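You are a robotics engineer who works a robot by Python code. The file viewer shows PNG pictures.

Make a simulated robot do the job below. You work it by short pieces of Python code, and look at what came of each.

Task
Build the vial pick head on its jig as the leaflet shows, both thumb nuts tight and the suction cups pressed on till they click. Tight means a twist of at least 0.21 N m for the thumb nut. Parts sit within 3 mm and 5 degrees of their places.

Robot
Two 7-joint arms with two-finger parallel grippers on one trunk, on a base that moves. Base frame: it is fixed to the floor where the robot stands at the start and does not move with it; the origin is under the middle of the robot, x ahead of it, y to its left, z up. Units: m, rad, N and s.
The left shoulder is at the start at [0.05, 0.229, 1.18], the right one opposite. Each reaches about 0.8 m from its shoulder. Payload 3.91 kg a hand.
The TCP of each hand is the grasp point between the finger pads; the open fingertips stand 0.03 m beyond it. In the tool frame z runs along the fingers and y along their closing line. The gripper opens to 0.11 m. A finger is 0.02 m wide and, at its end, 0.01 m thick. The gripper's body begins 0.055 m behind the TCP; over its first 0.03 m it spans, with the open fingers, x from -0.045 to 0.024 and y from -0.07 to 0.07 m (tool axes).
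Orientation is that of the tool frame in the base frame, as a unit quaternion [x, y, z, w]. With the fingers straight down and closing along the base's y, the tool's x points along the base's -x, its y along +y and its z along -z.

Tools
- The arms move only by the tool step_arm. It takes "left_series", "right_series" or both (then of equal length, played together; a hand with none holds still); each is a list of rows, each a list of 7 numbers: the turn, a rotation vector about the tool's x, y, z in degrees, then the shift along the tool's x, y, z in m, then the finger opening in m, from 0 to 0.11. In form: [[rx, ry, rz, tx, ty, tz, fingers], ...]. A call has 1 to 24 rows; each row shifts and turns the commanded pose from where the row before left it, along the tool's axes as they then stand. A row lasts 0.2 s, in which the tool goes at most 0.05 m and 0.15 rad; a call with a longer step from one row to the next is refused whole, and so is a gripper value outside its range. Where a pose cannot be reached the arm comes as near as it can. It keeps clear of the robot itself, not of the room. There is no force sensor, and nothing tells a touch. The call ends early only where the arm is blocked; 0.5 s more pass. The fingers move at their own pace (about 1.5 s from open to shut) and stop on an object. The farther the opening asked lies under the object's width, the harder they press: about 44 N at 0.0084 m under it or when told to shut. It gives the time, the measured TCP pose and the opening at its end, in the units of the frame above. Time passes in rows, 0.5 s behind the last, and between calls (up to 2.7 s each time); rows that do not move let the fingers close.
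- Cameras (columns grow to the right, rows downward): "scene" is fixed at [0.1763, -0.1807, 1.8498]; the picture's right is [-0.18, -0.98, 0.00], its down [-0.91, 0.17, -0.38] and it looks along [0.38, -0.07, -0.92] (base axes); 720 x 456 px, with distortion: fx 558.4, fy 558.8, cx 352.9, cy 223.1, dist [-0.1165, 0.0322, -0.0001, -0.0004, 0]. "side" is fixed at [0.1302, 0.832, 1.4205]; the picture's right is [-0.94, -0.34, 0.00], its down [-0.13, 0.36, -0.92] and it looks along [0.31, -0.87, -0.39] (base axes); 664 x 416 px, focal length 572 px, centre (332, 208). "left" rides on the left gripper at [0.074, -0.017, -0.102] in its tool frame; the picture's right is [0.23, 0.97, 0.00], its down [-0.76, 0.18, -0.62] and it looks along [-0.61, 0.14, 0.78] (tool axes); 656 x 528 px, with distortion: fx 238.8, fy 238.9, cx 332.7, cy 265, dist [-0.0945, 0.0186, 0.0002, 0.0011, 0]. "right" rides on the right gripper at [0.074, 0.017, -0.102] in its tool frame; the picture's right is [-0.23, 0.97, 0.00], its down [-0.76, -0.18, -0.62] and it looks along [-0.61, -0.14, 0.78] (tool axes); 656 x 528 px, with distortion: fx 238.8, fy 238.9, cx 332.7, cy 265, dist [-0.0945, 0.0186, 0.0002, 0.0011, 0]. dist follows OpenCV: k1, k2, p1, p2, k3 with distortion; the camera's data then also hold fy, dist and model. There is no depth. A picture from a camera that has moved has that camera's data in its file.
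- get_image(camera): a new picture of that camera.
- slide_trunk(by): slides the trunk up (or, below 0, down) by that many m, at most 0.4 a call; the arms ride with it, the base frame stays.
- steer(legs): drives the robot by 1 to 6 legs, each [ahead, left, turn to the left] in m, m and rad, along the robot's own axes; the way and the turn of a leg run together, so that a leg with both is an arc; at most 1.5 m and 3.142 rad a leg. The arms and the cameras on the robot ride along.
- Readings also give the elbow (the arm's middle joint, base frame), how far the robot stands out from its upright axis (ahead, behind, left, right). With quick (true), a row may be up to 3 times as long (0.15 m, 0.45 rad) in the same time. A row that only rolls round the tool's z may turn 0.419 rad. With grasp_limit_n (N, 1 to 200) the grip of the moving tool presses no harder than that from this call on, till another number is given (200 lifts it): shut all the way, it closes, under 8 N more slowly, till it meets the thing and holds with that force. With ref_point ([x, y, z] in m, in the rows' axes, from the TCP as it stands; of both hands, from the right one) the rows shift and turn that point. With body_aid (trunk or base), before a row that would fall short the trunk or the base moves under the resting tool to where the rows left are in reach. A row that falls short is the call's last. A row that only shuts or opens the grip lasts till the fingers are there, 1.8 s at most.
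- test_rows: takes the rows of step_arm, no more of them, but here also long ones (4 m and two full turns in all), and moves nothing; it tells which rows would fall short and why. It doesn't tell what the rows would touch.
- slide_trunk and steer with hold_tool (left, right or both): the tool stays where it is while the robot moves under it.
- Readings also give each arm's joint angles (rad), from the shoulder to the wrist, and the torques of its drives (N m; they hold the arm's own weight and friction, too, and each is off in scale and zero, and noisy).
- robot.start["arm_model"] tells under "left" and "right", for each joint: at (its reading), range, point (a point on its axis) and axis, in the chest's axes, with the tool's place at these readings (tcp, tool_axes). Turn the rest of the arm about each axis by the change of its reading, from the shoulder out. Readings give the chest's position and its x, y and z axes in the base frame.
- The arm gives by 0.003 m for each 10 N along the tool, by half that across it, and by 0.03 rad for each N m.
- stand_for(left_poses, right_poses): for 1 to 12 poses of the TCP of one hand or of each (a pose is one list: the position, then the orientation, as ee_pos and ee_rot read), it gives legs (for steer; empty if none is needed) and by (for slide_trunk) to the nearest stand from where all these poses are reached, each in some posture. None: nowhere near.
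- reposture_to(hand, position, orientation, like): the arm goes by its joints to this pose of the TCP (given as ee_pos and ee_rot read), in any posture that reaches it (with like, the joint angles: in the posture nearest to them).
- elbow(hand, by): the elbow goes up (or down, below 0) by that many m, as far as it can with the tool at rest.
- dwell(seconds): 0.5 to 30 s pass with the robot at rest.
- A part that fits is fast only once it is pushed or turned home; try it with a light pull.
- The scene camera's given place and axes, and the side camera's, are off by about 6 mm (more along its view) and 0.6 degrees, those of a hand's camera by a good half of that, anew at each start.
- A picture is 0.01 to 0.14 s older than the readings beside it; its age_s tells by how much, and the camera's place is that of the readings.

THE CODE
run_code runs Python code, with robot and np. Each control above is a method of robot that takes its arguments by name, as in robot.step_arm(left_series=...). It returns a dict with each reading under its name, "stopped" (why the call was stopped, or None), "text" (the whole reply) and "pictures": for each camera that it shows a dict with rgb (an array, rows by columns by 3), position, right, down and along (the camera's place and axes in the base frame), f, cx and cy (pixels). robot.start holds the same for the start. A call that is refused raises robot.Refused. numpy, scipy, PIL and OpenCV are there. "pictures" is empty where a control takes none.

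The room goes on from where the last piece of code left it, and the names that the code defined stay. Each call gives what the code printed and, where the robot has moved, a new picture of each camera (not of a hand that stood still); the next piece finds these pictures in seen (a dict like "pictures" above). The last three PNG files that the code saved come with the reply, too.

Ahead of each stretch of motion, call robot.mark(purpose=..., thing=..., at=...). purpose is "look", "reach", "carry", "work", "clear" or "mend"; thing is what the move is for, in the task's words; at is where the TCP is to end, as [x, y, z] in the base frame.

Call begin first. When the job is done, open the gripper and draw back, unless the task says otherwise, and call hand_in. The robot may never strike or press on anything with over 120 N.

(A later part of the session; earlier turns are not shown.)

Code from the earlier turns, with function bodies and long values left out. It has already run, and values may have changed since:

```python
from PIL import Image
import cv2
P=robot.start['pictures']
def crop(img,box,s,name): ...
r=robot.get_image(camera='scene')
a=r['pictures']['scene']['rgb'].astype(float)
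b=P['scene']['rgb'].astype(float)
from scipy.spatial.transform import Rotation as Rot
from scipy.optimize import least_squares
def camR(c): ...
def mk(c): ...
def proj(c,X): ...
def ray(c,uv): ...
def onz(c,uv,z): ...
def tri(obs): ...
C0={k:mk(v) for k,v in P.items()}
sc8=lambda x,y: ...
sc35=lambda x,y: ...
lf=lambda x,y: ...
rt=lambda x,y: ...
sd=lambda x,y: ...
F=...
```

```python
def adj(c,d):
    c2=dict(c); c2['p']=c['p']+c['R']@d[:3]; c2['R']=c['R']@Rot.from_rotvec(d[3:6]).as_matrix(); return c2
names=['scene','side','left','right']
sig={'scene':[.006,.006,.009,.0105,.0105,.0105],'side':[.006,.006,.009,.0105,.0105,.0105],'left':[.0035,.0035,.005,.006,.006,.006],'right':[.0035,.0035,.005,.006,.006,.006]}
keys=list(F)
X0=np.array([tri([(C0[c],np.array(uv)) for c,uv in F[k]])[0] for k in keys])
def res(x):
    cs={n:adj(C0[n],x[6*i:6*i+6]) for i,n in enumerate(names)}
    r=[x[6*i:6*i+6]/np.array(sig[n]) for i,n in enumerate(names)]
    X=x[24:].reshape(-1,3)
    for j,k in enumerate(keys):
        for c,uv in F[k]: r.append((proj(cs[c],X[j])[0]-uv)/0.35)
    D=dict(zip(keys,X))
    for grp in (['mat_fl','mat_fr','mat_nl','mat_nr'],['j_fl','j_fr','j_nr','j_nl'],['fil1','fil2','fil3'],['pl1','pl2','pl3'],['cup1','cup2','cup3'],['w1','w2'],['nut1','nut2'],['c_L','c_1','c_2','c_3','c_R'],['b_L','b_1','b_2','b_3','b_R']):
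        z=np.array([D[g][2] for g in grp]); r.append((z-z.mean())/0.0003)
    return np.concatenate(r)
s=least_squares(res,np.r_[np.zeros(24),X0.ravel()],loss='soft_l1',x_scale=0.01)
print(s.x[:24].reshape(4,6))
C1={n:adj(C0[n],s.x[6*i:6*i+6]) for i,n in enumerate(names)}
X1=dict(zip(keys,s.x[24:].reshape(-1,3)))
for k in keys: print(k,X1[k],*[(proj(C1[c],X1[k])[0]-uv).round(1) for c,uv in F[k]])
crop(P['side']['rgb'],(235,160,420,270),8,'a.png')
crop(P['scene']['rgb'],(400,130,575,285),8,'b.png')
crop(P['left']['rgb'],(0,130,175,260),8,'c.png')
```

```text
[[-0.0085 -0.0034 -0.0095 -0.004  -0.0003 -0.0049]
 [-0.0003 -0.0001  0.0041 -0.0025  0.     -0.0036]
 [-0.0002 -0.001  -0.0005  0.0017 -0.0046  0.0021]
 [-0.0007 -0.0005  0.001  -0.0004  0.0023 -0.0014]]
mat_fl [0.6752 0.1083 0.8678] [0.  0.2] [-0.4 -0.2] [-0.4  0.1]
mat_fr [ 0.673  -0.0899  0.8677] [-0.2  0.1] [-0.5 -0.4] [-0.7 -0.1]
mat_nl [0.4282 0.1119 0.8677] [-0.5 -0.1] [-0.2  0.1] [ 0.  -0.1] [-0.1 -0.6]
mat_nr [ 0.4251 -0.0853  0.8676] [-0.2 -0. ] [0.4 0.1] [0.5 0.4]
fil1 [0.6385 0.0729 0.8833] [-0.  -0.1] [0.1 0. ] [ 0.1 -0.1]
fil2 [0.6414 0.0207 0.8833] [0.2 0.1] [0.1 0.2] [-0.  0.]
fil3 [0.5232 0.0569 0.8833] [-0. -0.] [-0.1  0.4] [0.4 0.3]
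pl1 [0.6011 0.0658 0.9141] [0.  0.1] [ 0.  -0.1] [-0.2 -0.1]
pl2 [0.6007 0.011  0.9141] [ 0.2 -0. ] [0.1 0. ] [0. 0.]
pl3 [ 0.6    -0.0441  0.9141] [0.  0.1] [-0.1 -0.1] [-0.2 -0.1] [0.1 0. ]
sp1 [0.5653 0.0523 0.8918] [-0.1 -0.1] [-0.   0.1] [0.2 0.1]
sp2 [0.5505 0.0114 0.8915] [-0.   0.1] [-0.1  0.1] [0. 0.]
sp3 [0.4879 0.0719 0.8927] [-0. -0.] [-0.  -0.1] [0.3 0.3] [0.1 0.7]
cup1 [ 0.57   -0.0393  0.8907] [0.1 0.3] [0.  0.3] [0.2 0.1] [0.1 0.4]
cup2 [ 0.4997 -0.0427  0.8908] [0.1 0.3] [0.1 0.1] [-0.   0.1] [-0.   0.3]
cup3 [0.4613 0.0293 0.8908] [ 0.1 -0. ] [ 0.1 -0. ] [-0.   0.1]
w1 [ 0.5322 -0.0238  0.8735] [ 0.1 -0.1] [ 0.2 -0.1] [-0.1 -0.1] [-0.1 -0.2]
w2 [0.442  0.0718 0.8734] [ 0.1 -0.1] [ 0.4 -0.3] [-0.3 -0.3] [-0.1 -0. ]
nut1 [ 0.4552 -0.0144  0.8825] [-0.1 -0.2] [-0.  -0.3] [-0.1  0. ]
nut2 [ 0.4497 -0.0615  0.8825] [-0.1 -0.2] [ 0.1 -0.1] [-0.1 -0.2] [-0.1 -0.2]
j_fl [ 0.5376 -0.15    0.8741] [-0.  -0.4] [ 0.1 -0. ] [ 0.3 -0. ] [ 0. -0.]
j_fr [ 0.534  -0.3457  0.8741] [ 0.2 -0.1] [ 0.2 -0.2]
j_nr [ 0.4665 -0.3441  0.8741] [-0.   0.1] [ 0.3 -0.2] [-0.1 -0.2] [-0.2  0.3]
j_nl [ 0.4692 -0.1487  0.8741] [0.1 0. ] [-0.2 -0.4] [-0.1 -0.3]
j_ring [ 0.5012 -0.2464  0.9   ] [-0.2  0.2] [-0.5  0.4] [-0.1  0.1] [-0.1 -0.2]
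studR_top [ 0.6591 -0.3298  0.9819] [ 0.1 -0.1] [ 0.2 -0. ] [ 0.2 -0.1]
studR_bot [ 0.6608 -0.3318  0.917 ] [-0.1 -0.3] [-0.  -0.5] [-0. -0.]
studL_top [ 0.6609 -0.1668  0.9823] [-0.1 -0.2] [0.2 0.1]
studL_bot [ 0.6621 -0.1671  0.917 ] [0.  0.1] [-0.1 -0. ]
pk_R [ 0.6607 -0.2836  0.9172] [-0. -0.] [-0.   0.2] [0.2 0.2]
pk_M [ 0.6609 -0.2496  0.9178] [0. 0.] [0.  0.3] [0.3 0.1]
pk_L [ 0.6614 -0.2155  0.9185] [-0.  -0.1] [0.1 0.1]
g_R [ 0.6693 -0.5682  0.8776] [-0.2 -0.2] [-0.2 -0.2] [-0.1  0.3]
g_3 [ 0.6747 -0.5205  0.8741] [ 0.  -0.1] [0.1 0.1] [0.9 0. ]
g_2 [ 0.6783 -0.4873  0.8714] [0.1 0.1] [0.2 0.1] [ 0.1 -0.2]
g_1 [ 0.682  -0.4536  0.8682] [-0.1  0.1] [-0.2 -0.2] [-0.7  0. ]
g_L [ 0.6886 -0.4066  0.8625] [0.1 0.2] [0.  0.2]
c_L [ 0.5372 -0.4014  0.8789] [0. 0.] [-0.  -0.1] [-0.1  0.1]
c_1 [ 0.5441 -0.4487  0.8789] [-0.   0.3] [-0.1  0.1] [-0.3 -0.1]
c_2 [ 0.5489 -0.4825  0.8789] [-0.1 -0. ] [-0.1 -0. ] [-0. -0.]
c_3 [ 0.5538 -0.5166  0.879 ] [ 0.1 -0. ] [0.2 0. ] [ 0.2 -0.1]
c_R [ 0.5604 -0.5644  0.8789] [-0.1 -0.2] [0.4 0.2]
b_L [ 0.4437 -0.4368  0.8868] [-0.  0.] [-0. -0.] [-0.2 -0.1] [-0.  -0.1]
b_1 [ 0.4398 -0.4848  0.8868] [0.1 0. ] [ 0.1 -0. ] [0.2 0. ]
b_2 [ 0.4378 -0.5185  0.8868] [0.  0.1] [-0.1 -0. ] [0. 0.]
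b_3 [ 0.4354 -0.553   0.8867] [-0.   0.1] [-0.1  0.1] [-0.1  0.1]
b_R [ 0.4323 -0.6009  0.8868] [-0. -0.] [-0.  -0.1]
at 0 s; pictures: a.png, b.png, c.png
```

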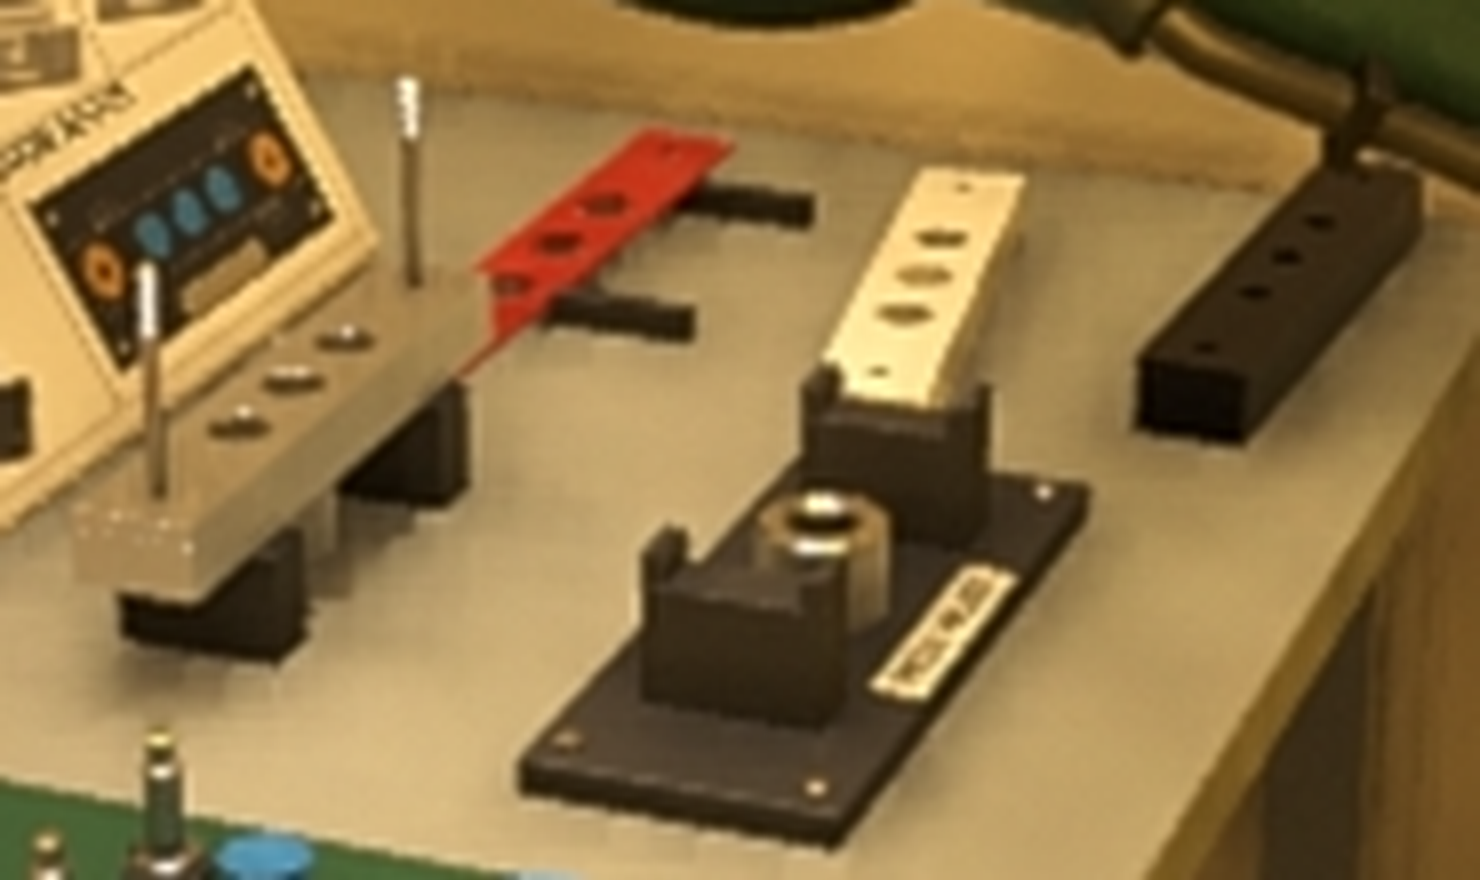

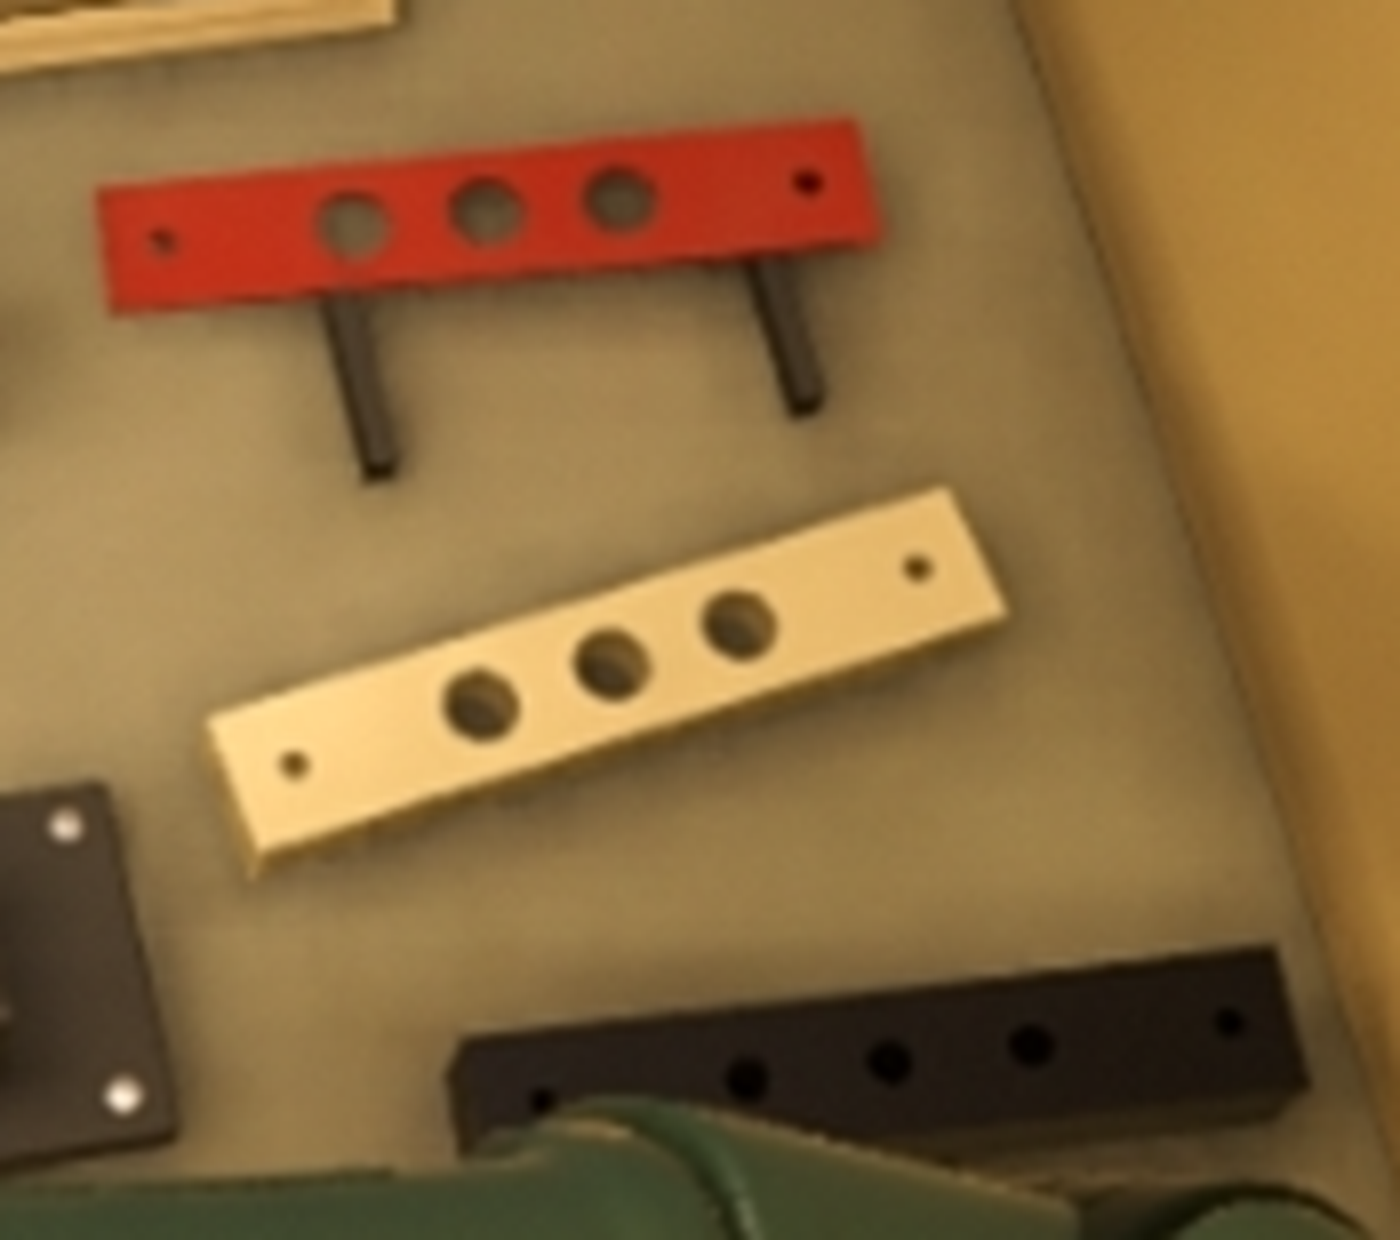

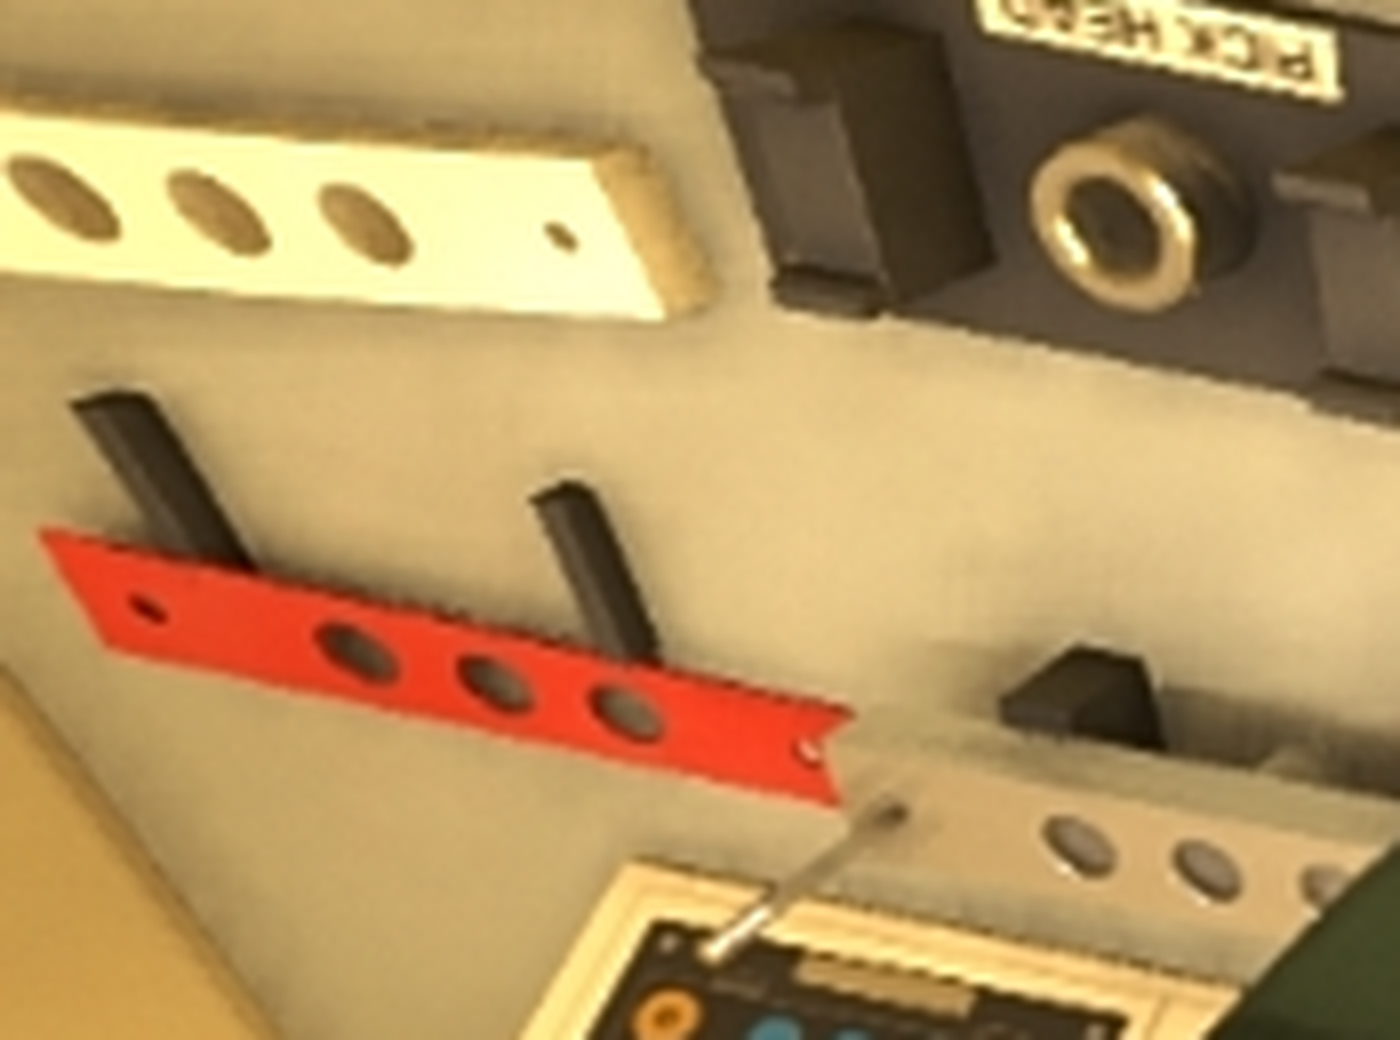

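```python
S=C1['scene'];SD=C1['side'];L=C1['left'];Rr=C1['right']
print('table corner near right',tri([(S,np.array(sc35(1474,581)[1])),(Rr,np.array(rt(32,263)[1]))]))
print('table far right',onz(S,(497,45),0.864),'edge near', onz(S,(155,356),0.864),onz(S,(263,341),0.864))
print('baseboard',[onz(Rr,uv,0.0) for uv in [(187,0),(225,105),(262,200)]],[onz(Rr,uv,0.08) for uv in [(168,0),(208,105)]])
print('leaflet BL',tri([(S,np.array((210+222/6,948/6))),(SD,np.array(sd(412,797)[1]))]))
print('leaflet BR',tri([(S,np.array((210+1437/6,795/6))),(SD,np.array(sd(820,497)[1])),(L,np.array((628/8,130+860/8)))]))
print('leaflet TL',tri([(S,np.array((210+35/6,66/6))),(SD,np.array(sd(70,216)[1]))]))
print('wheels',[onz(Rr,uv,0.03) for uv in [(325,62),(440,36)]],[onz(L,uv,0.03) for uv in [(378,33)]])
print('legs',[onz(Rr,uv,0.0) for uv in [(398,120),(412,116),(250,155),(568,90)]])
s8=lambda x,y:np.array((400+x/8,130+y/8)); l8=lambda x,y:np.array((x/8,130+y/8)); d8=lambda x,y:np.array((235+x/8,160+y/8))
print('g corners')
print('nr',tri([(S,s8(884,240)),(L,l8(38,528)),(SD,d8(737,143))]))
print('fr',tri([(S,s8(857,118)),(L,l8(108,648)),(SD,d8(645,128))]))
print('nl',onz(S,s8(110,316),.867),'fl',onz(S,s8(96,187),.867))
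print('rail ends',tri([(S,s8(377,465)),(L,l8(545,492)),(SD,d8(690,308))]),tri([(S,s8(803,402)),(L,l8(92,402)),(SD,d8(810,200))]))
print('cream',[onz(S,s8(*p),.8789) for p in [(207,719),(945,486),(1007,610),(260,853)]])
print('black',[onz(S,s8(*p),.8868) for p in [(465,1038),(1275,945),(1309,1085)]])
print('man',[onz(S,np.array(sc35(*p)[1]),.917) for p in [(490,178),(842,127),(853,183),(497,238)]])
def quat(yaw):
    # fingers down, tool x (camera side) at given yaw (deg)
    a=np.radians(yaw); x=np.array([np.cos(a),np.sin(a),0]); z=np.array([0,0,-1.]); return np.array([x,np.cross(z,x),z]).T
def pose(p,yaw): return list(map(float,p))+list(map(float,Rot.from_matrix(quat(yaw)).as_quat()))
r=robot.stand_for(right_poses=[pose((.661,-.25,.93),90),pose((.678,-.487,.895),98),pose((.678,-.487,1.0),98),pose((.437,-.52,.90),86),pose((.64,.073,.90),90),pose((.64,.073,1.0),90),pose((.44,.07,.9),90),pose((.5,-.246,1.06),90)])
print(r['text'])
```

```text
table corner near right (array([ 0.3775, -0.6404,  0.8562]), [array([0.1, 0.2]), array([0.2, 0.2])])
table far right [ 0.947  -0.6463  0.864 ] edge near [0.3878 0.1474 0.864 ] [ 0.382 -0.048  0.864]
baseboard [array([-0.1586, -0.6098,  0.    ]), array([ 0.195 , -0.6272,  0.    ]), array([ 0.6634, -0.6384,  0.    ])] [array([-0.1493, -0.6445,  0.08  ]), array([ 0.178 , -0.6663,  0.08  ])]
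leaflet BL (array([ 0.7552, -0.0606,  0.8671]), [array([-0.2, -0.4]), array([0.4, 0.2])])
leaflet BR (array([ 0.7409, -0.4805,  0.865 ]), [array([-0.1, -0.2]), array([0.1, 0. ]), array([ 0. , -0.1])])
leaflet TL (array([ 0.9044, -0.065 ,  1.1251]), [array([-0.2, -0.3]), array([0.2, 0.2])])
wheels [array([ 0.1561, -0.1556,  0.03  ]), array([0.1668, 0.2964, 0.03  ])] [array([0.1136, 0.195 , 0.03  ])]
legs [array([0.4374, 0.1171, 0.    ]), array([0.4334, 0.1814, 0.    ]), array([ 0.4269, -0.6048,  0.    ]), array([0.4564, 0.8843, 0.    ])]
g corners
nr (array([ 0.65  , -0.5829,  0.8774]), [array([-0.1, -0.1]), array([-0.4, -0.1]), array([-0. ,  0.1])])
fr (array([ 0.6854, -0.5864,  0.8778]), [array([-0.1, -0.2]), array([ 0.1, -0.1]), array([ 0.1, -0. ])])
nl [ 0.668  -0.3874  0.867 ] fl [ 0.7046 -0.3921  0.867 ]
rail ends (array([ 0.613 , -0.4417,  0.8736]), [array([ 0., -0.]), array([0.2, 0.5]), array([0.4, 0.1])]) (array([ 0.6116, -0.5516,  0.8725]), [array([ 0., -0.]), array([0.3, 0.1]), array([ 0.1, -0. ])])
cream [array([ 0.5526, -0.3837,  0.8789]), array([ 0.5804, -0.5776,  0.8789]), array([ 0.5456, -0.583 ,  0.8789]), array([ 0.5171, -0.3883,  0.8789])]
black [array([ 0.4614, -0.4227,  0.8868]), array([ 0.4484, -0.6179,  0.8868]), array([ 0.4138, -0.615 ,  0.8868])]
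man [array([ 0.6807, -0.1538,  0.917 ]), array([ 0.6774, -0.3484,  0.917 ]), array([ 0.6425, -0.347 ,  0.917 ]), array([ 0.6442, -0.1525,  0.917 ])]
legs: [[0.15, -0.075, 0.0], [0.0, 0.0, 0.524]]
by: -0.1
at 0 s; pictures: scene, side
```

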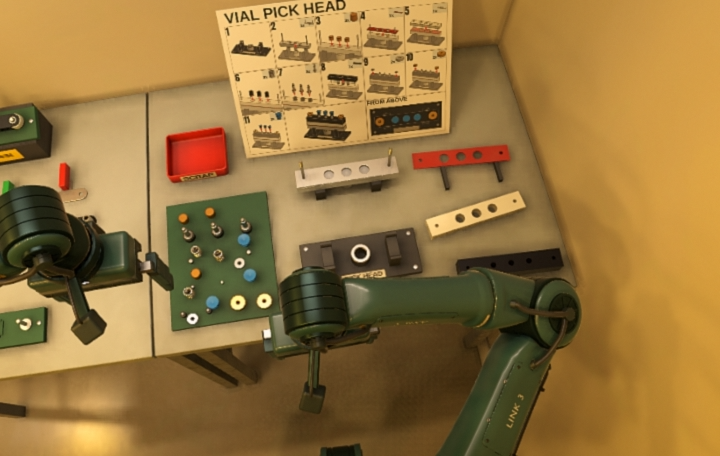

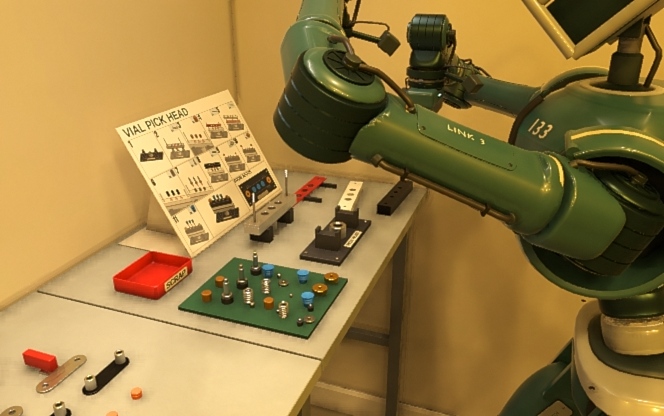

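```python
AM=robot.start['arm_model']
def fk(side,q,chest=np.array([0,0,1.18]),head=0.):
    m=AM[side]; R=np.eye(3); t=np.zeros(3); pts=[]
    for i in range(7):
        p=np.array(m['point'][i]); a=np.array(m['axis'][i]); a/=np.linalg.norm(a)
        pts.append(R@p+t)
        Ri=Rot.from_rotvec(a*(q[i]-m['at'][i])).as_matrix(); t=t+R@(p-Ri@p); R=R@Ri
    H=Rot.from_euler('z',head).as_matrix()
    return H@(R@np.array(m['tcp'])+t)+chest, H@R@np.array(m['tool_axes']).T, np.array(pts)@H.T+chest
def ik(side,p,R,q0,chest,head=0.,w=0.003):
    rg=np.array(AM[side]['range'])
    def f(q):
        a,b,_=fk(side,q,chest,head); return np.r_[a-p,0.3*Rot.from_matrix(b@R.T).as_rotvec(),w*(q-q0)]
    s=least_squares(f,np.clip(q0,rg[:,0]+.021,rg[:,1]-.021),bounds=(rg[:,0]+.02,rg[:,1]-.02))
    return s.x,np.linalg.norm(s.fun[:6]),fk(side,s.x,chest,head)[2]
q0=np.array(AM['right']['at'])
for ch in ([.15,0,1.18],[.15,0.03,1.18],[.17,0.0,1.18]):
  print(ch)
  for p,y in [((.661,-.25,.93),90),((.678,-.487,.895),98),((.678,-.487,1.0),98),((.437,-.52,.90),86),((.437,-.52,1.05),86),((.64,.073,.90),90),((.64,.073,1.0),90),((.44,.07,.9),90),((.44,.07,1.03),90),((.5,-.246,1.06),90),((.5,-.246,.93),90)]:
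    q,e,pts=ik('right',np.array(p),quat(y),q0,np.array(ch)); print(p,q.round(2),round(e,4),pts[3].round(3))
```

```text
[0.15, 0, 1.18]
(0.661, -0.25, 0.93) [ 1.22  0.78 -1.25  1.54 -1.82  1.64 -0.85] 0.0 [ 0.422 -0.433  1.105]
(0.678, -0.487, 0.895) [ 1.21  0.98 -1.27  1.02 -1.74  1.47 -1.68] 0.0001 [ 0.379 -0.475  1.119]
(0.678, -0.487, 1.0) [ 1.4   1.01 -1.23  1.08 -1.74  1.7  -1.66] 0.0001 [ 0.379 -0.482  1.156]
(0.437, -0.52, 0.9) [ 1.21  1.79 -1.57  1.91 -1.62  1.21 -1.37] 0.0001 [ 0.156 -0.536  1.197]
(0.437, -0.52, 1.05) [ 1.45  1.83 -1.28  1.93 -1.48  1.72 -1.39] 0.0 [ 0.14  -0.534  1.193]
(0.64, 0.073, 0.9) [ 1.28 -0.06 -1.43  1.1  -1.9   1.58 -0.44] 0.0001 [ 0.496 -0.191  1.094]
(0.64, 0.073, 1.0) [ 1.46 -0.05 -1.37  1.15 -1.76  1.72 -0.4 ] 0.0001 [ 0.507 -0.194  1.15 ]
(0.44, 0.07, 0.9) [ 1.01  0.04 -1.41  1.87 -2.08  1.85  0.15] 0.0001 [ 0.465 -0.221  1.018]
(0.44, 0.07, 1.03) [ 1.44  0.01 -1.34  1.91 -1.62  1.82  0.31] 0.0001 [ 0.508 -0.213  1.146]
(0.5, -0.246, 1.06) [ 1.4   1.09 -1.11  2.22 -1.45  1.86 -0.45] 0.0001 [ 0.358 -0.496  1.161]
(0.5, -0.246, 0.93) [ 1.06  1.11 -1.22  2.22 -1.81  1.62 -0.51] 0.0001 [ 0.338 -0.499  1.111]
[0.15, 0.03, 1.18]
(0.661, -0.25, 0.93) [ 1.22  0.83 -1.24  1.53 -1.81  1.62 -0.92] 0.0 [ 0.411 -0.416  1.109]
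(0.678, -0.487, 0.895) [ 1.23  0.97 -1.28  0.91 -1.73  1.46 -1.79] 0.0001 [ 0.383 -0.443  1.121]
(0.678, -0.487, 1.0) [ 1.42  1.01 -1.25  0.97 -1.75  1.69 -1.77] 0.0001 [ 0.381 -0.451  1.159]
(0.437, -0.52, 0.9) [ 1.21  1.79 -1.57  1.81 -1.58  1.21 -1.48] 0.0001 [ 0.156 -0.506  1.197]
(0.437, -0.52, 1.05) [ 1.44  1.83 -1.28  1.83 -1.5   1.72 -1.49] 0.0 [ 0.14  -0.504  1.193]
(0.64, 0.073, 0.9) [ 1.26  0.04 -1.4   1.21 -1.92  1.6  -0.43] 0.0001 [ 0.497 -0.191  1.088]
(0.64, 0.073, 1.0) [ 1.44  0.05 -1.35  1.26 -1.76  1.74 -0.39] 0.0001 [ 0.509 -0.194  1.144]
(0.44, 0.07, 0.9) [ 0.99  0.13 -1.38  1.97 -2.08  1.86  0.13] 0.0001 [ 0.461 -0.22   1.013]
(0.44, 0.07, 1.03) [ 1.44  0.11 -1.33  2.   -1.6   1.83  0.31] 0.0001 [ 0.508 -0.213  1.143]
(0.5, -0.246, 1.06) [ 1.38  1.19 -1.1   2.2  -1.45  1.85 -0.56] 0.0 [ 0.332 -0.48   1.164]
(0.5, -0.246, 0.93) [ 1.08  1.21 -1.24  2.21 -1.78  1.57 -0.6 ] 0.0001 [ 0.315 -0.483  1.126]
[0.17, 0.0, 1.18]
(0.661, -0.25, 0.93) [ 1.19  0.82 -1.23  1.64 -1.82  1.64 -0.81] 0.0 [ 0.431 -0.443  1.104]
(0.678, -0.487, 0.895) [ 1.18  1.05 -1.26  1.15 -1.73  1.46 -1.64] 0.0001 [ 0.379 -0.489  1.121]
(0.678, -0.487, 1.0) [ 1.37  1.08 -1.21  1.2  -1.73  1.7  -1.62] 0.0001 [ 0.38  -0.494  1.154]
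(0.437, -0.52, 0.9) [ 1.23  1.85 -1.61  1.96 -1.62  1.2  -1.38] 0.0001 [ 0.158 -0.533  1.201]
(0.437, -0.52, 1.05) [ 1.47  1.9  -1.3   1.98 -1.47  1.72 -1.4 ] 0.0 [ 0.14  -0.529  1.193]
(0.64, 0.073, 0.9) [ 1.25 -0.03 -1.42  1.21 -1.92  1.6  -0.37] 0.0001 [ 0.515 -0.201  1.087]
(0.64, 0.073, 1.0) [ 1.44 -0.02 -1.36  1.26 -1.76  1.74 -0.32] 0.0001 [ 0.527 -0.202  1.145]
(0.44, 0.07, 0.9) [ 0.98  0.03 -1.42  1.92 -2.1   1.87  0.2 ] 0.0001 [ 0.48  -0.217  1.01 ]
(0.44, 0.07, 1.03) [ 1.45 -0.   -1.35  1.96 -1.6   1.82  0.38] 0.0001 [ 0.528 -0.208  1.147]
(0.5, -0.246, 1.06) [ 1.4   1.13 -1.1   2.29 -1.42  1.85 -0.41] 0.0001 [ 0.368 -0.502  1.164]
(0.5, -0.246, 0.93) [ 1.05  1.15 -1.23  2.3  -1.81  1.6  -0.47] 0.0001 [ 0.347 -0.505  1.115]
at 0 s; pictures: none, as the robot has not moved
```

```python
import pickle,os
LOG=[]
def keep(r,tag,cams=('right',)):
    pics=dict(r.get('pictures') or {})
    for c in cams:
        if c not in pics: pics[c]=robot.get_image(camera=c)['pictures'][c]
    e=dict(tag=tag,r={k:v for k,v in r.items() if k!='pictures'},pics=pics); LOG.append(e); return e
LOG.append(dict(tag='start',r={k:v for k,v in robot.start.items() if k!='pictures'},pics=P))
robot.mark(purpose='reach',thing='manifold bar with studs',at=[0.661,-0.25,0.93])
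r=robot.steer(legs=[[0.17,0.02,0.0]]); print(r['text']); keep(r,'steer',('right','left'))
r=robot.slide_trunk(by=0.08); print(r['text']); keep(r,'trunk',('right','left'))
print(r['right_ee_pos'],r['right_ee_rot'])
```

```text
time: 5.9
left_ee_pos: [0.5508, 0.098, 1.2125]
left_ee_rot: [-0.003, 1.0, 0.0, 0.0]
left_finger_gap: 0.1099
left_joint angles: [2.007, 0.452, -1.412, 1.628, -1.14, 1.878, -1.864]
left_joint torques: [12.3, -0.27, 6.11, -2.43, 0.2, -0.05, 0.04]
left_elbow: [0.4487, 0.3649, 1.3043]
right_ee_pos: [0.4571, -0.1415, 1.1292]
right_ee_rot: [-0.003, 1.0, 0.0, 0.0]
right_finger_gap: 0.11
right_joint angles: [1.546, 0.749, -1.005, 2.224, -1.23, 2.011, -1.595]
right_joint torques: [9.96, -0.11, 4.8, -1.56, -0.01, -0.03, -0.03]
right_elbow: [0.4329, -0.4065, 1.1854]
trunk travel left (down, up): [-0.4, 0.103]
robot x, y, heading: [0.145, 0.0207, 0.007]
stands out: [0.454, 0.295, 0.41, 0.498]
chest position: [0.1409, 0.0165, 1.1809]
chest axes: [[1.0, 0.0031, 0.0], [-0.0031, 1.0, 0.0], [0.0, 0.0, 1.0]]
stopped in leg 1: the robot was blocked (the scanner: something stands in the base's way); the commanded pose is now the measured one
time: 7.4
left_ee_pos: [0.5509, 0.0979, 1.2931]
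left_ee_rot: [-0.003, 1.0, 0.0, 0.0]
left_finger_gap: 0.1099
left_joint angles: [2.005, 0.452, -1.412, 1.628, -1.14, 1.878, -1.864]
left_joint torques: [12.89, 0.09, 6.91, -1.62, 0.29, 0.04, 0.02]
left_elbow: [0.4468, 0.3644, 1.3852]
right_ee_pos: [0.4575, -0.1413, 1.2084]
right_ee_rot: [-0.003, 1.0, 0.0, 0.0]
right_finger_gap: 0.11
right_joint angles: [1.548, 0.75, -1.007, 2.224, -1.23, 2.007, -1.597]
right_joint torques: [10.37, -0.58, 4.9, -1.8, 0.09, 0.04, -0.01]
right_elbow: [0.4343, -0.4107, 1.2649]
trunk travel left (down, up): [-0.48, 0.023]
robot x, y, heading: [0.145, 0.0207, 0.007]
stands out: [0.454, 0.295, 0.41, 0.498]
chest position: [0.1425, 0.0165, 1.2593]
chest axes: [[1.0, 0.0031, -0.0003], [-0.0031, 1.0, 0.0001], [0.0003, -0.0001, 1.0]]
[0.4575, -0.1413, 1.2084] [-0.003, 1.0, 0.0, 0.0]
at 7 s; pictures: scene, right, left, side
```

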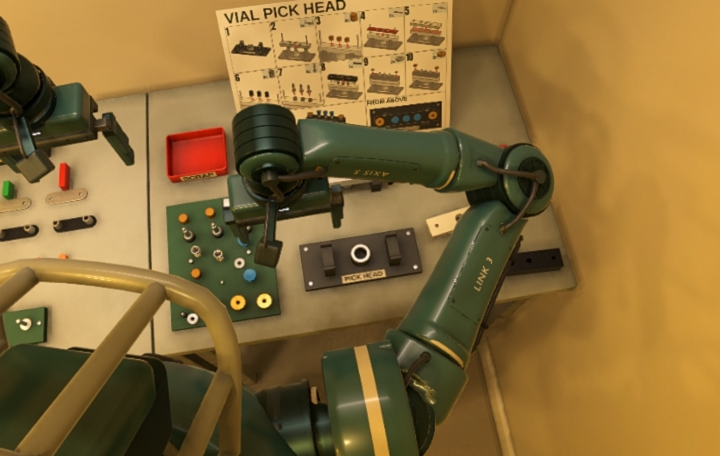

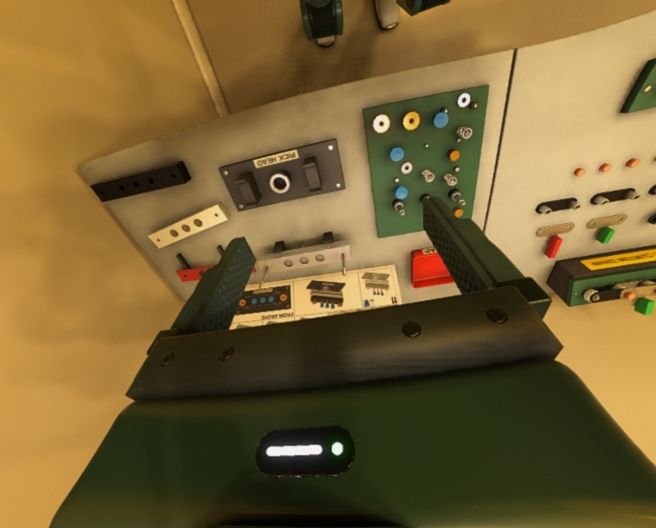

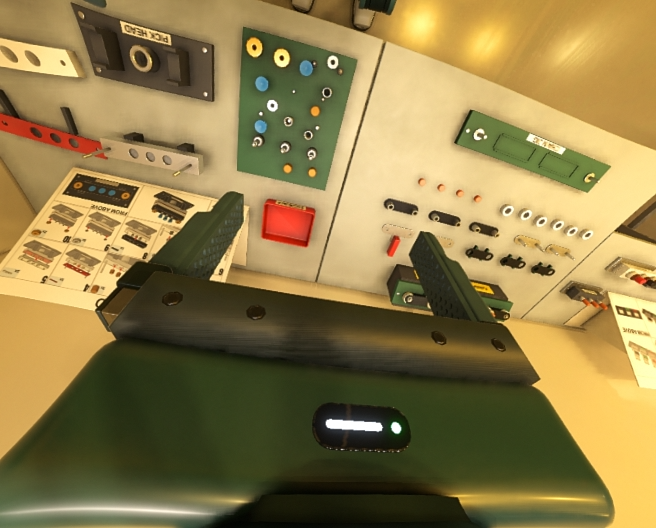

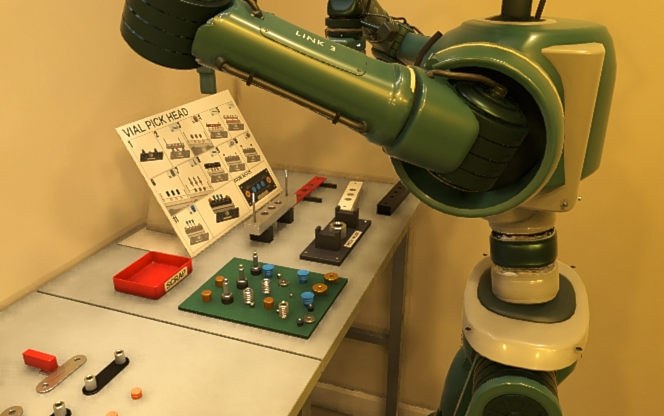

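```python
e=LOG[-1]
def rectify(c,o,ex,ey,w,h,res):
    xs,ys=np.meshgrid(np.arange(int(w/res))*res,np.arange(int(h/res))*res)
    X=o+xs.reshape(-1,1)*ex+ys.reshape(-1,1)*ey
    uv=(proj(c,X)-0.5).astype(np.float32).reshape(xs.shape+(2,))
    return cv2.remap(c['rgb'],uv[...,0],uv[...,1],cv2.INTER_LANCZOS4)
BL=np.array([0.7552,-0.0606,0.8671]);BR=np.array([0.7409,-0.4805,0.865]);TL=np.array([0.9044,-0.065,1.1251])
ex=(BR-BL)/np.linalg.norm(BR-BL); ey=(BL-TL)/np.linalg.norm(BL-TL)
cl=adj(mk(e['pics']['left']),s.x[12:18])
Image.fromarray(rectify(cl,TL,ex,ey,.42,.3,.0003)).save('a.png')
crop(e['pics']['right']['rgb'],(70,70,500,330),3.5,'b.png')
chest=np.array([.142,.017,1.26])
q0=np.array(r['right_joint angles'])
for p,y in [((.661,-.25,.93),90),((.678,-.487,.895),98),((.678,-.487,1.0),98),((.437,-.52,.90),86),((.437,-.52,1.05),86),((.64,.073,.90),90),((.64,.073,1.0),90),((.44,.07,.9),90),((.44,.07,1.03),90),((.5,-.246,1.06),90),((.5,-.246,.93),90)]:
    q,er,pts=ik('right',np.array(p),quat(y),q0,chest); print(p,q.round(2),round(er,4),pts[3].round(3))
for e in LOG:
    c=mk(e['pics']['right']); Rt=Rot.from_quat(e['r']['right_ee_rot']).as_matrix()
    print((c['p']-e['r']['right_ee_pos'])@Rt, Rot.from_matrix(Rt.T@c['R']).as_rotvec())
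```

```text
(0.661, -0.25, 0.93) [ 1.1   0.75 -1.29  1.41 -1.89  1.47 -0.94] 0.0 [ 0.409 -0.409  1.157]
(0.678, -0.487, 0.895) [ 1.13  0.83 -1.31  0.72 -1.71  1.3  -1.84] 0.0002 [ 0.395 -0.429  1.169]
(0.678, -0.487, 1.0) [ 1.28  0.96 -1.28  0.93 -1.74  1.51 -1.75] 0.0001 [ 0.38  -0.454  1.21 ]
(0.437, -0.52, 0.9) [ 1.02  1.64 -1.63  1.72 -1.63  0.97 -1.41] 0.0001 [ 0.189 -0.523  1.26 ]
(0.437, -0.52, 1.05) [ 1.32  1.82 -1.44  1.87 -1.55  1.45 -1.44] 0.0001 [ 0.139 -0.518  1.276]
(0.64, 0.073, 0.9) [ 1.16 -0.06 -1.48  0.98 -1.98  1.44 -0.53] 0.0001 [ 0.475 -0.174  1.138]
(0.64, 0.073, 1.0) [ 1.31 -0.01 -1.41  1.14 -1.87  1.61 -0.45] 0.0001 [ 0.492 -0.189  1.184]
(0.44, 0.07, 0.9) [ 0.84  0.12 -1.45  1.79 -2.28  1.73  0.  ] 0.0001 [ 0.425 -0.228  1.056]
(0.44, 0.07, 1.03) [ 1.15  0.08 -1.36  1.94 -1.91  1.87  0.2 ] 0.0001 [ 0.478 -0.217  1.138]
(0.5, -0.246, 1.06) [ 1.19  1.16 -1.18  2.21 -1.66  1.69 -0.56] 0.0001 [ 0.326 -0.489  1.215]
(0.5, -0.246, 0.93) [ 0.9   1.11 -1.29  2.09 -1.98  1.44 -0.6 ] 0.0001 [ 0.318 -0.481  1.168]
[ 0.075   0.0178 -0.1025] [-0.4775 -0.6032  1.7235]
[ 0.0743  0.0182 -0.1001] [-0.4788 -0.6034  1.7269]
[ 0.075   0.0173 -0.1009] [-0.4806 -0.604   1.7268]
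at 7 s; pictures: a.png, b.png
```

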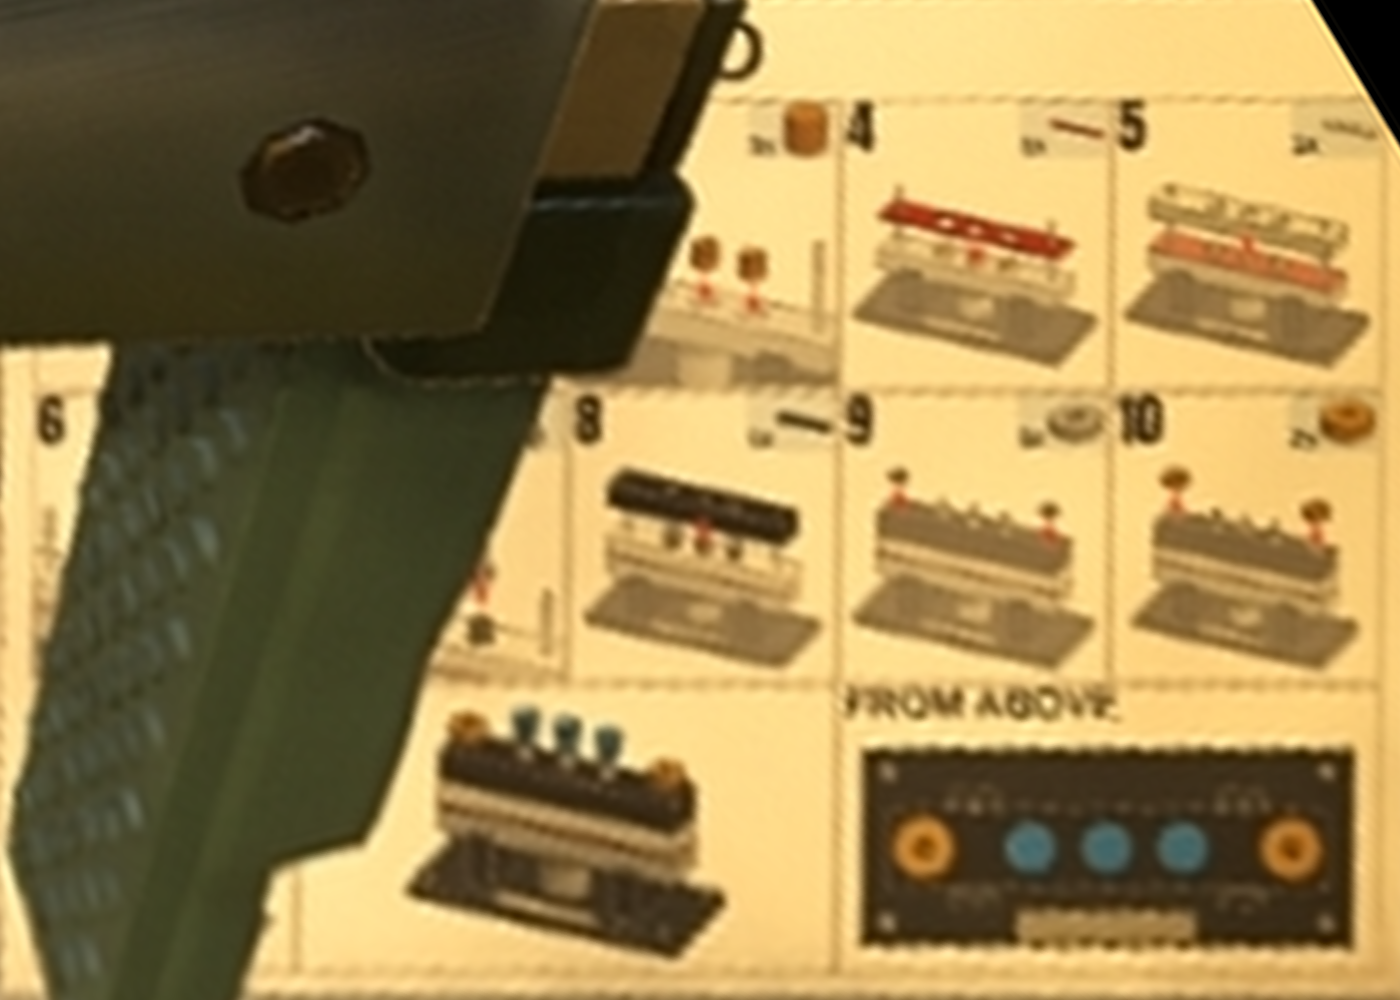

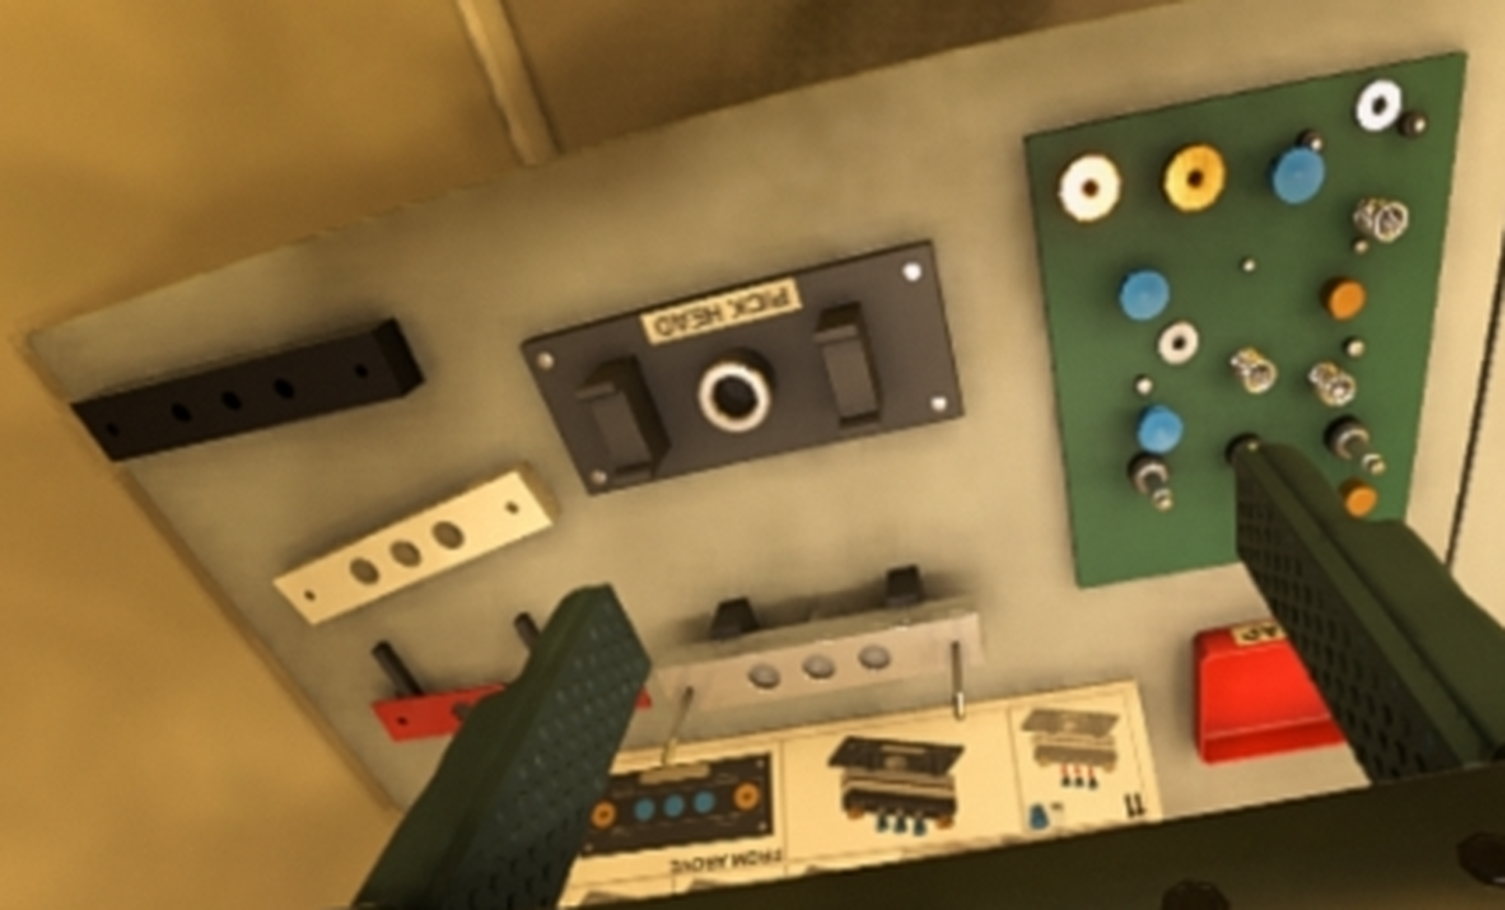

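```python
from scipy.spatial.transform import Slerp
CMD={}
for sd_ in ('left','right'):
    CMD[sd_]=[np.array(r[sd_+'_ee_pos']),Rot.from_quat(r[sd_+'_ee_rot']).as_matrix(),0.11]
def blend(pts,rad):
    pts=[np.array(p,float) for p in pts]; out=[pts[0]]
    for i in range(1,len(pts)-1):
        a,b,c=pts[i-1],pts[i],pts[i+1]; la=np.linalg.norm(b-a); lc=np.linalg.norm(c-b)
        rr=rad[i-1] if hasattr(rad,'__len__') else rad
        ra=min(rr,la*(1 if i==1 else .5)); rc=min(rr,lc*(1 if i==len(pts)-2 else .5))
        A=b+(a-b)*ra/la; Cc=b+(c-b)*rc/lc
        for t in np.linspace(0,1,15): out.append((1-t)**2*A+2*t*(1-t)*b+t*t*Cc)
    out.append(pts[-1]); out=np.array(out)
    d=np.r_[0,np.cumsum(np.linalg.norm(np.diff(out,axis=0),axis=1))]
    return out,d
def plan(side,pts,R1=None,g=None,rad=0.04,v=0.04,n=None,rspan=(0,1),gspan=(0,1),w=0.135):
    p0,R0,g0=CMD[side]; R1=R0 if R1 is None else R1; g=g0 if g is None else g
    path,d=blend([p0]+list(pts),rad); Lh=d[-1]
    ang=np.linalg.norm(Rot.from_matrix(R0.T@R1).as_rotvec()); rv=Rot.from_matrix(R0.T@R1).as_rotvec()
    for N in ([n] if n else range(2,200)):
        k=np.arange(N)+.5; ramp=min(2.5,N/2); sp=np.minimum(1,np.minimum(k,N-k)/ramp); u=np.r_[0,np.cumsum(sp)]/sp.sum()
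        ur=np.clip((u-rspan[0])/(rspan[1]-rspan[0]),0,1)
        if np.diff(u).max()*Lh<=v and np.diff(ur).max()*ang<=w: break
    ug=np.clip((u-gspan[0])/(gspan[1]-gspan[0]),0,1)
    ps=np.stack([np.interp(u*Lh,d,path[:,i]) for i in range(3)],1) if Lh>1e-9 else np.tile(p0,(N+1,1))
    return [(ps[i],R0@Rot.from_rotvec(rv*ur[i]).as_matrix(),g0+(g-g0)*ug[i]) for i in range(1,N+1)]
def torows(side,seq):
    p,R,_=CMD[side]; rows=[]
    for p2,R2,g in seq:
        rows.append([float(x) for x in np.r_[np.degrees(Rot.from_matrix(R.T@R2).as_rotvec()),R.T@(p2-p),np.clip(g,0,.11)]]); p,R=p2,R2
    return rows
def run(seq,left=None,tag='',**kw):
    for i in range(0,len(seq),24):
        a=dict(right_series=torows('right',seq[i:i+24]))
        if left is not None: a['left_series']=torows('left',left[i:i+24])
        r=robot.step_arm(**a,**kw)
        CMD['right']=list(seq[i:i+24][-1])
        if left is not None: CMD['left']=list(left[i:i+24][-1])
        if r['stopped']: print('STOPPED',r['text']); break
    e=keep(r,tag); e['cmd']=[np.copy(x) for x in CMD['right']]
    Rm=Rot.from_quat(r['right_ee_rot']).as_matrix()
    print(len(LOG)-1,tag,'t',r['time'],'cmd',CMD['right'][0],'meas-cmd mm',((np.array(r['right_ee_pos'])-CMD['right'][0])*1e3).round(1),'rot mrad',(Rot.from_matrix(Rm@CMD['right'][1].T).as_rotvec()*1e3).round(0),'gap',r['right_finger_gap'])
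    print('   q',r['right_joint angles'],'tau',r['right_joint torques'],'elbow',r['right_elbow'],'chest',r['chest position'][2])
    return r
seq=plan('right',[(.60,-.24,1.13),(.661,-.2496,1.02)],quat(89),0.062,rad=.1)
sl=plan('left',[CMD['left'][0]+[0.0,0.17,0]],n=len(seq))
print(len(seq),robot.test_rows(right_series=torows('right',seq),left_series=torows('left',sl))['text'])
r=run(seq,sl,'hover manifold'); print(r['text'])
```

```text
15 every row is in reach
3 hover manifold t 10.8 cmd [ 0.661  -0.2496  1.02  ] meas-cmd mm [-1.4 -0.8 -0.9] rot mrad [-4.  1. -4.] gap 0.0626
   q [1.386, 0.822, -1.459, 1.51, -1.695, 1.539, -0.864] tau [13.06, 1.17, 6.45, 0.94, 0.02, 0.0, -0.02] elbow [0.4171, -0.4236, 1.2206] chest 1.2614
time: 10.8
left_ee_pos: [0.5526, 0.2687, 1.293]
left_ee_rot: [-0.003, 1.0, -0.001, 0.0]
left_finger_gap: 0.1099
left_joint angles: [2.182, 0.904, -1.648, 1.742, -1.117, 1.895, -2.241]
left_joint torques: [10.36, -3.69, 6.53, -2.67, 0.15, -0.01, 0.14]
left_elbow: [0.3637, 0.4799, 1.377]
right_ee_pos: [0.6596, -0.2504, 1.0191]
right_ee_rot: [0.715, 0.7, -0.002, 0.001]
right_finger_gap: 0.0626
right_joint angles: [1.386, 0.822, -1.459, 1.51, -1.695, 1.539, -0.864]
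right_joint torques: [13.06, 1.17, 6.45, 0.94, 0.02, 0.0, -0.02]
right_elbow: [0.4171, -0.4236, 1.2206]
left joints allow a turn about the tool's z of: [0.698, -5.585]
right joints allow a turn about the tool's z of: [3.84, -2.094]
trunk travel left (down, up): [-0.48, 0.023]
robot x, y, heading: [0.145, 0.0207, 0.007]
stands out: [0.574, 0.295, 0.524, 0.508]
chest position: [0.1419, 0.0178, 1.2614]
chest axes: [[1.0, 0.0031, -0.0001], [-0.0031, 1.0, 0.0], [0.0001, 0.0, 1.0]]
at 11 s; pictures: scene, right, left, side
```

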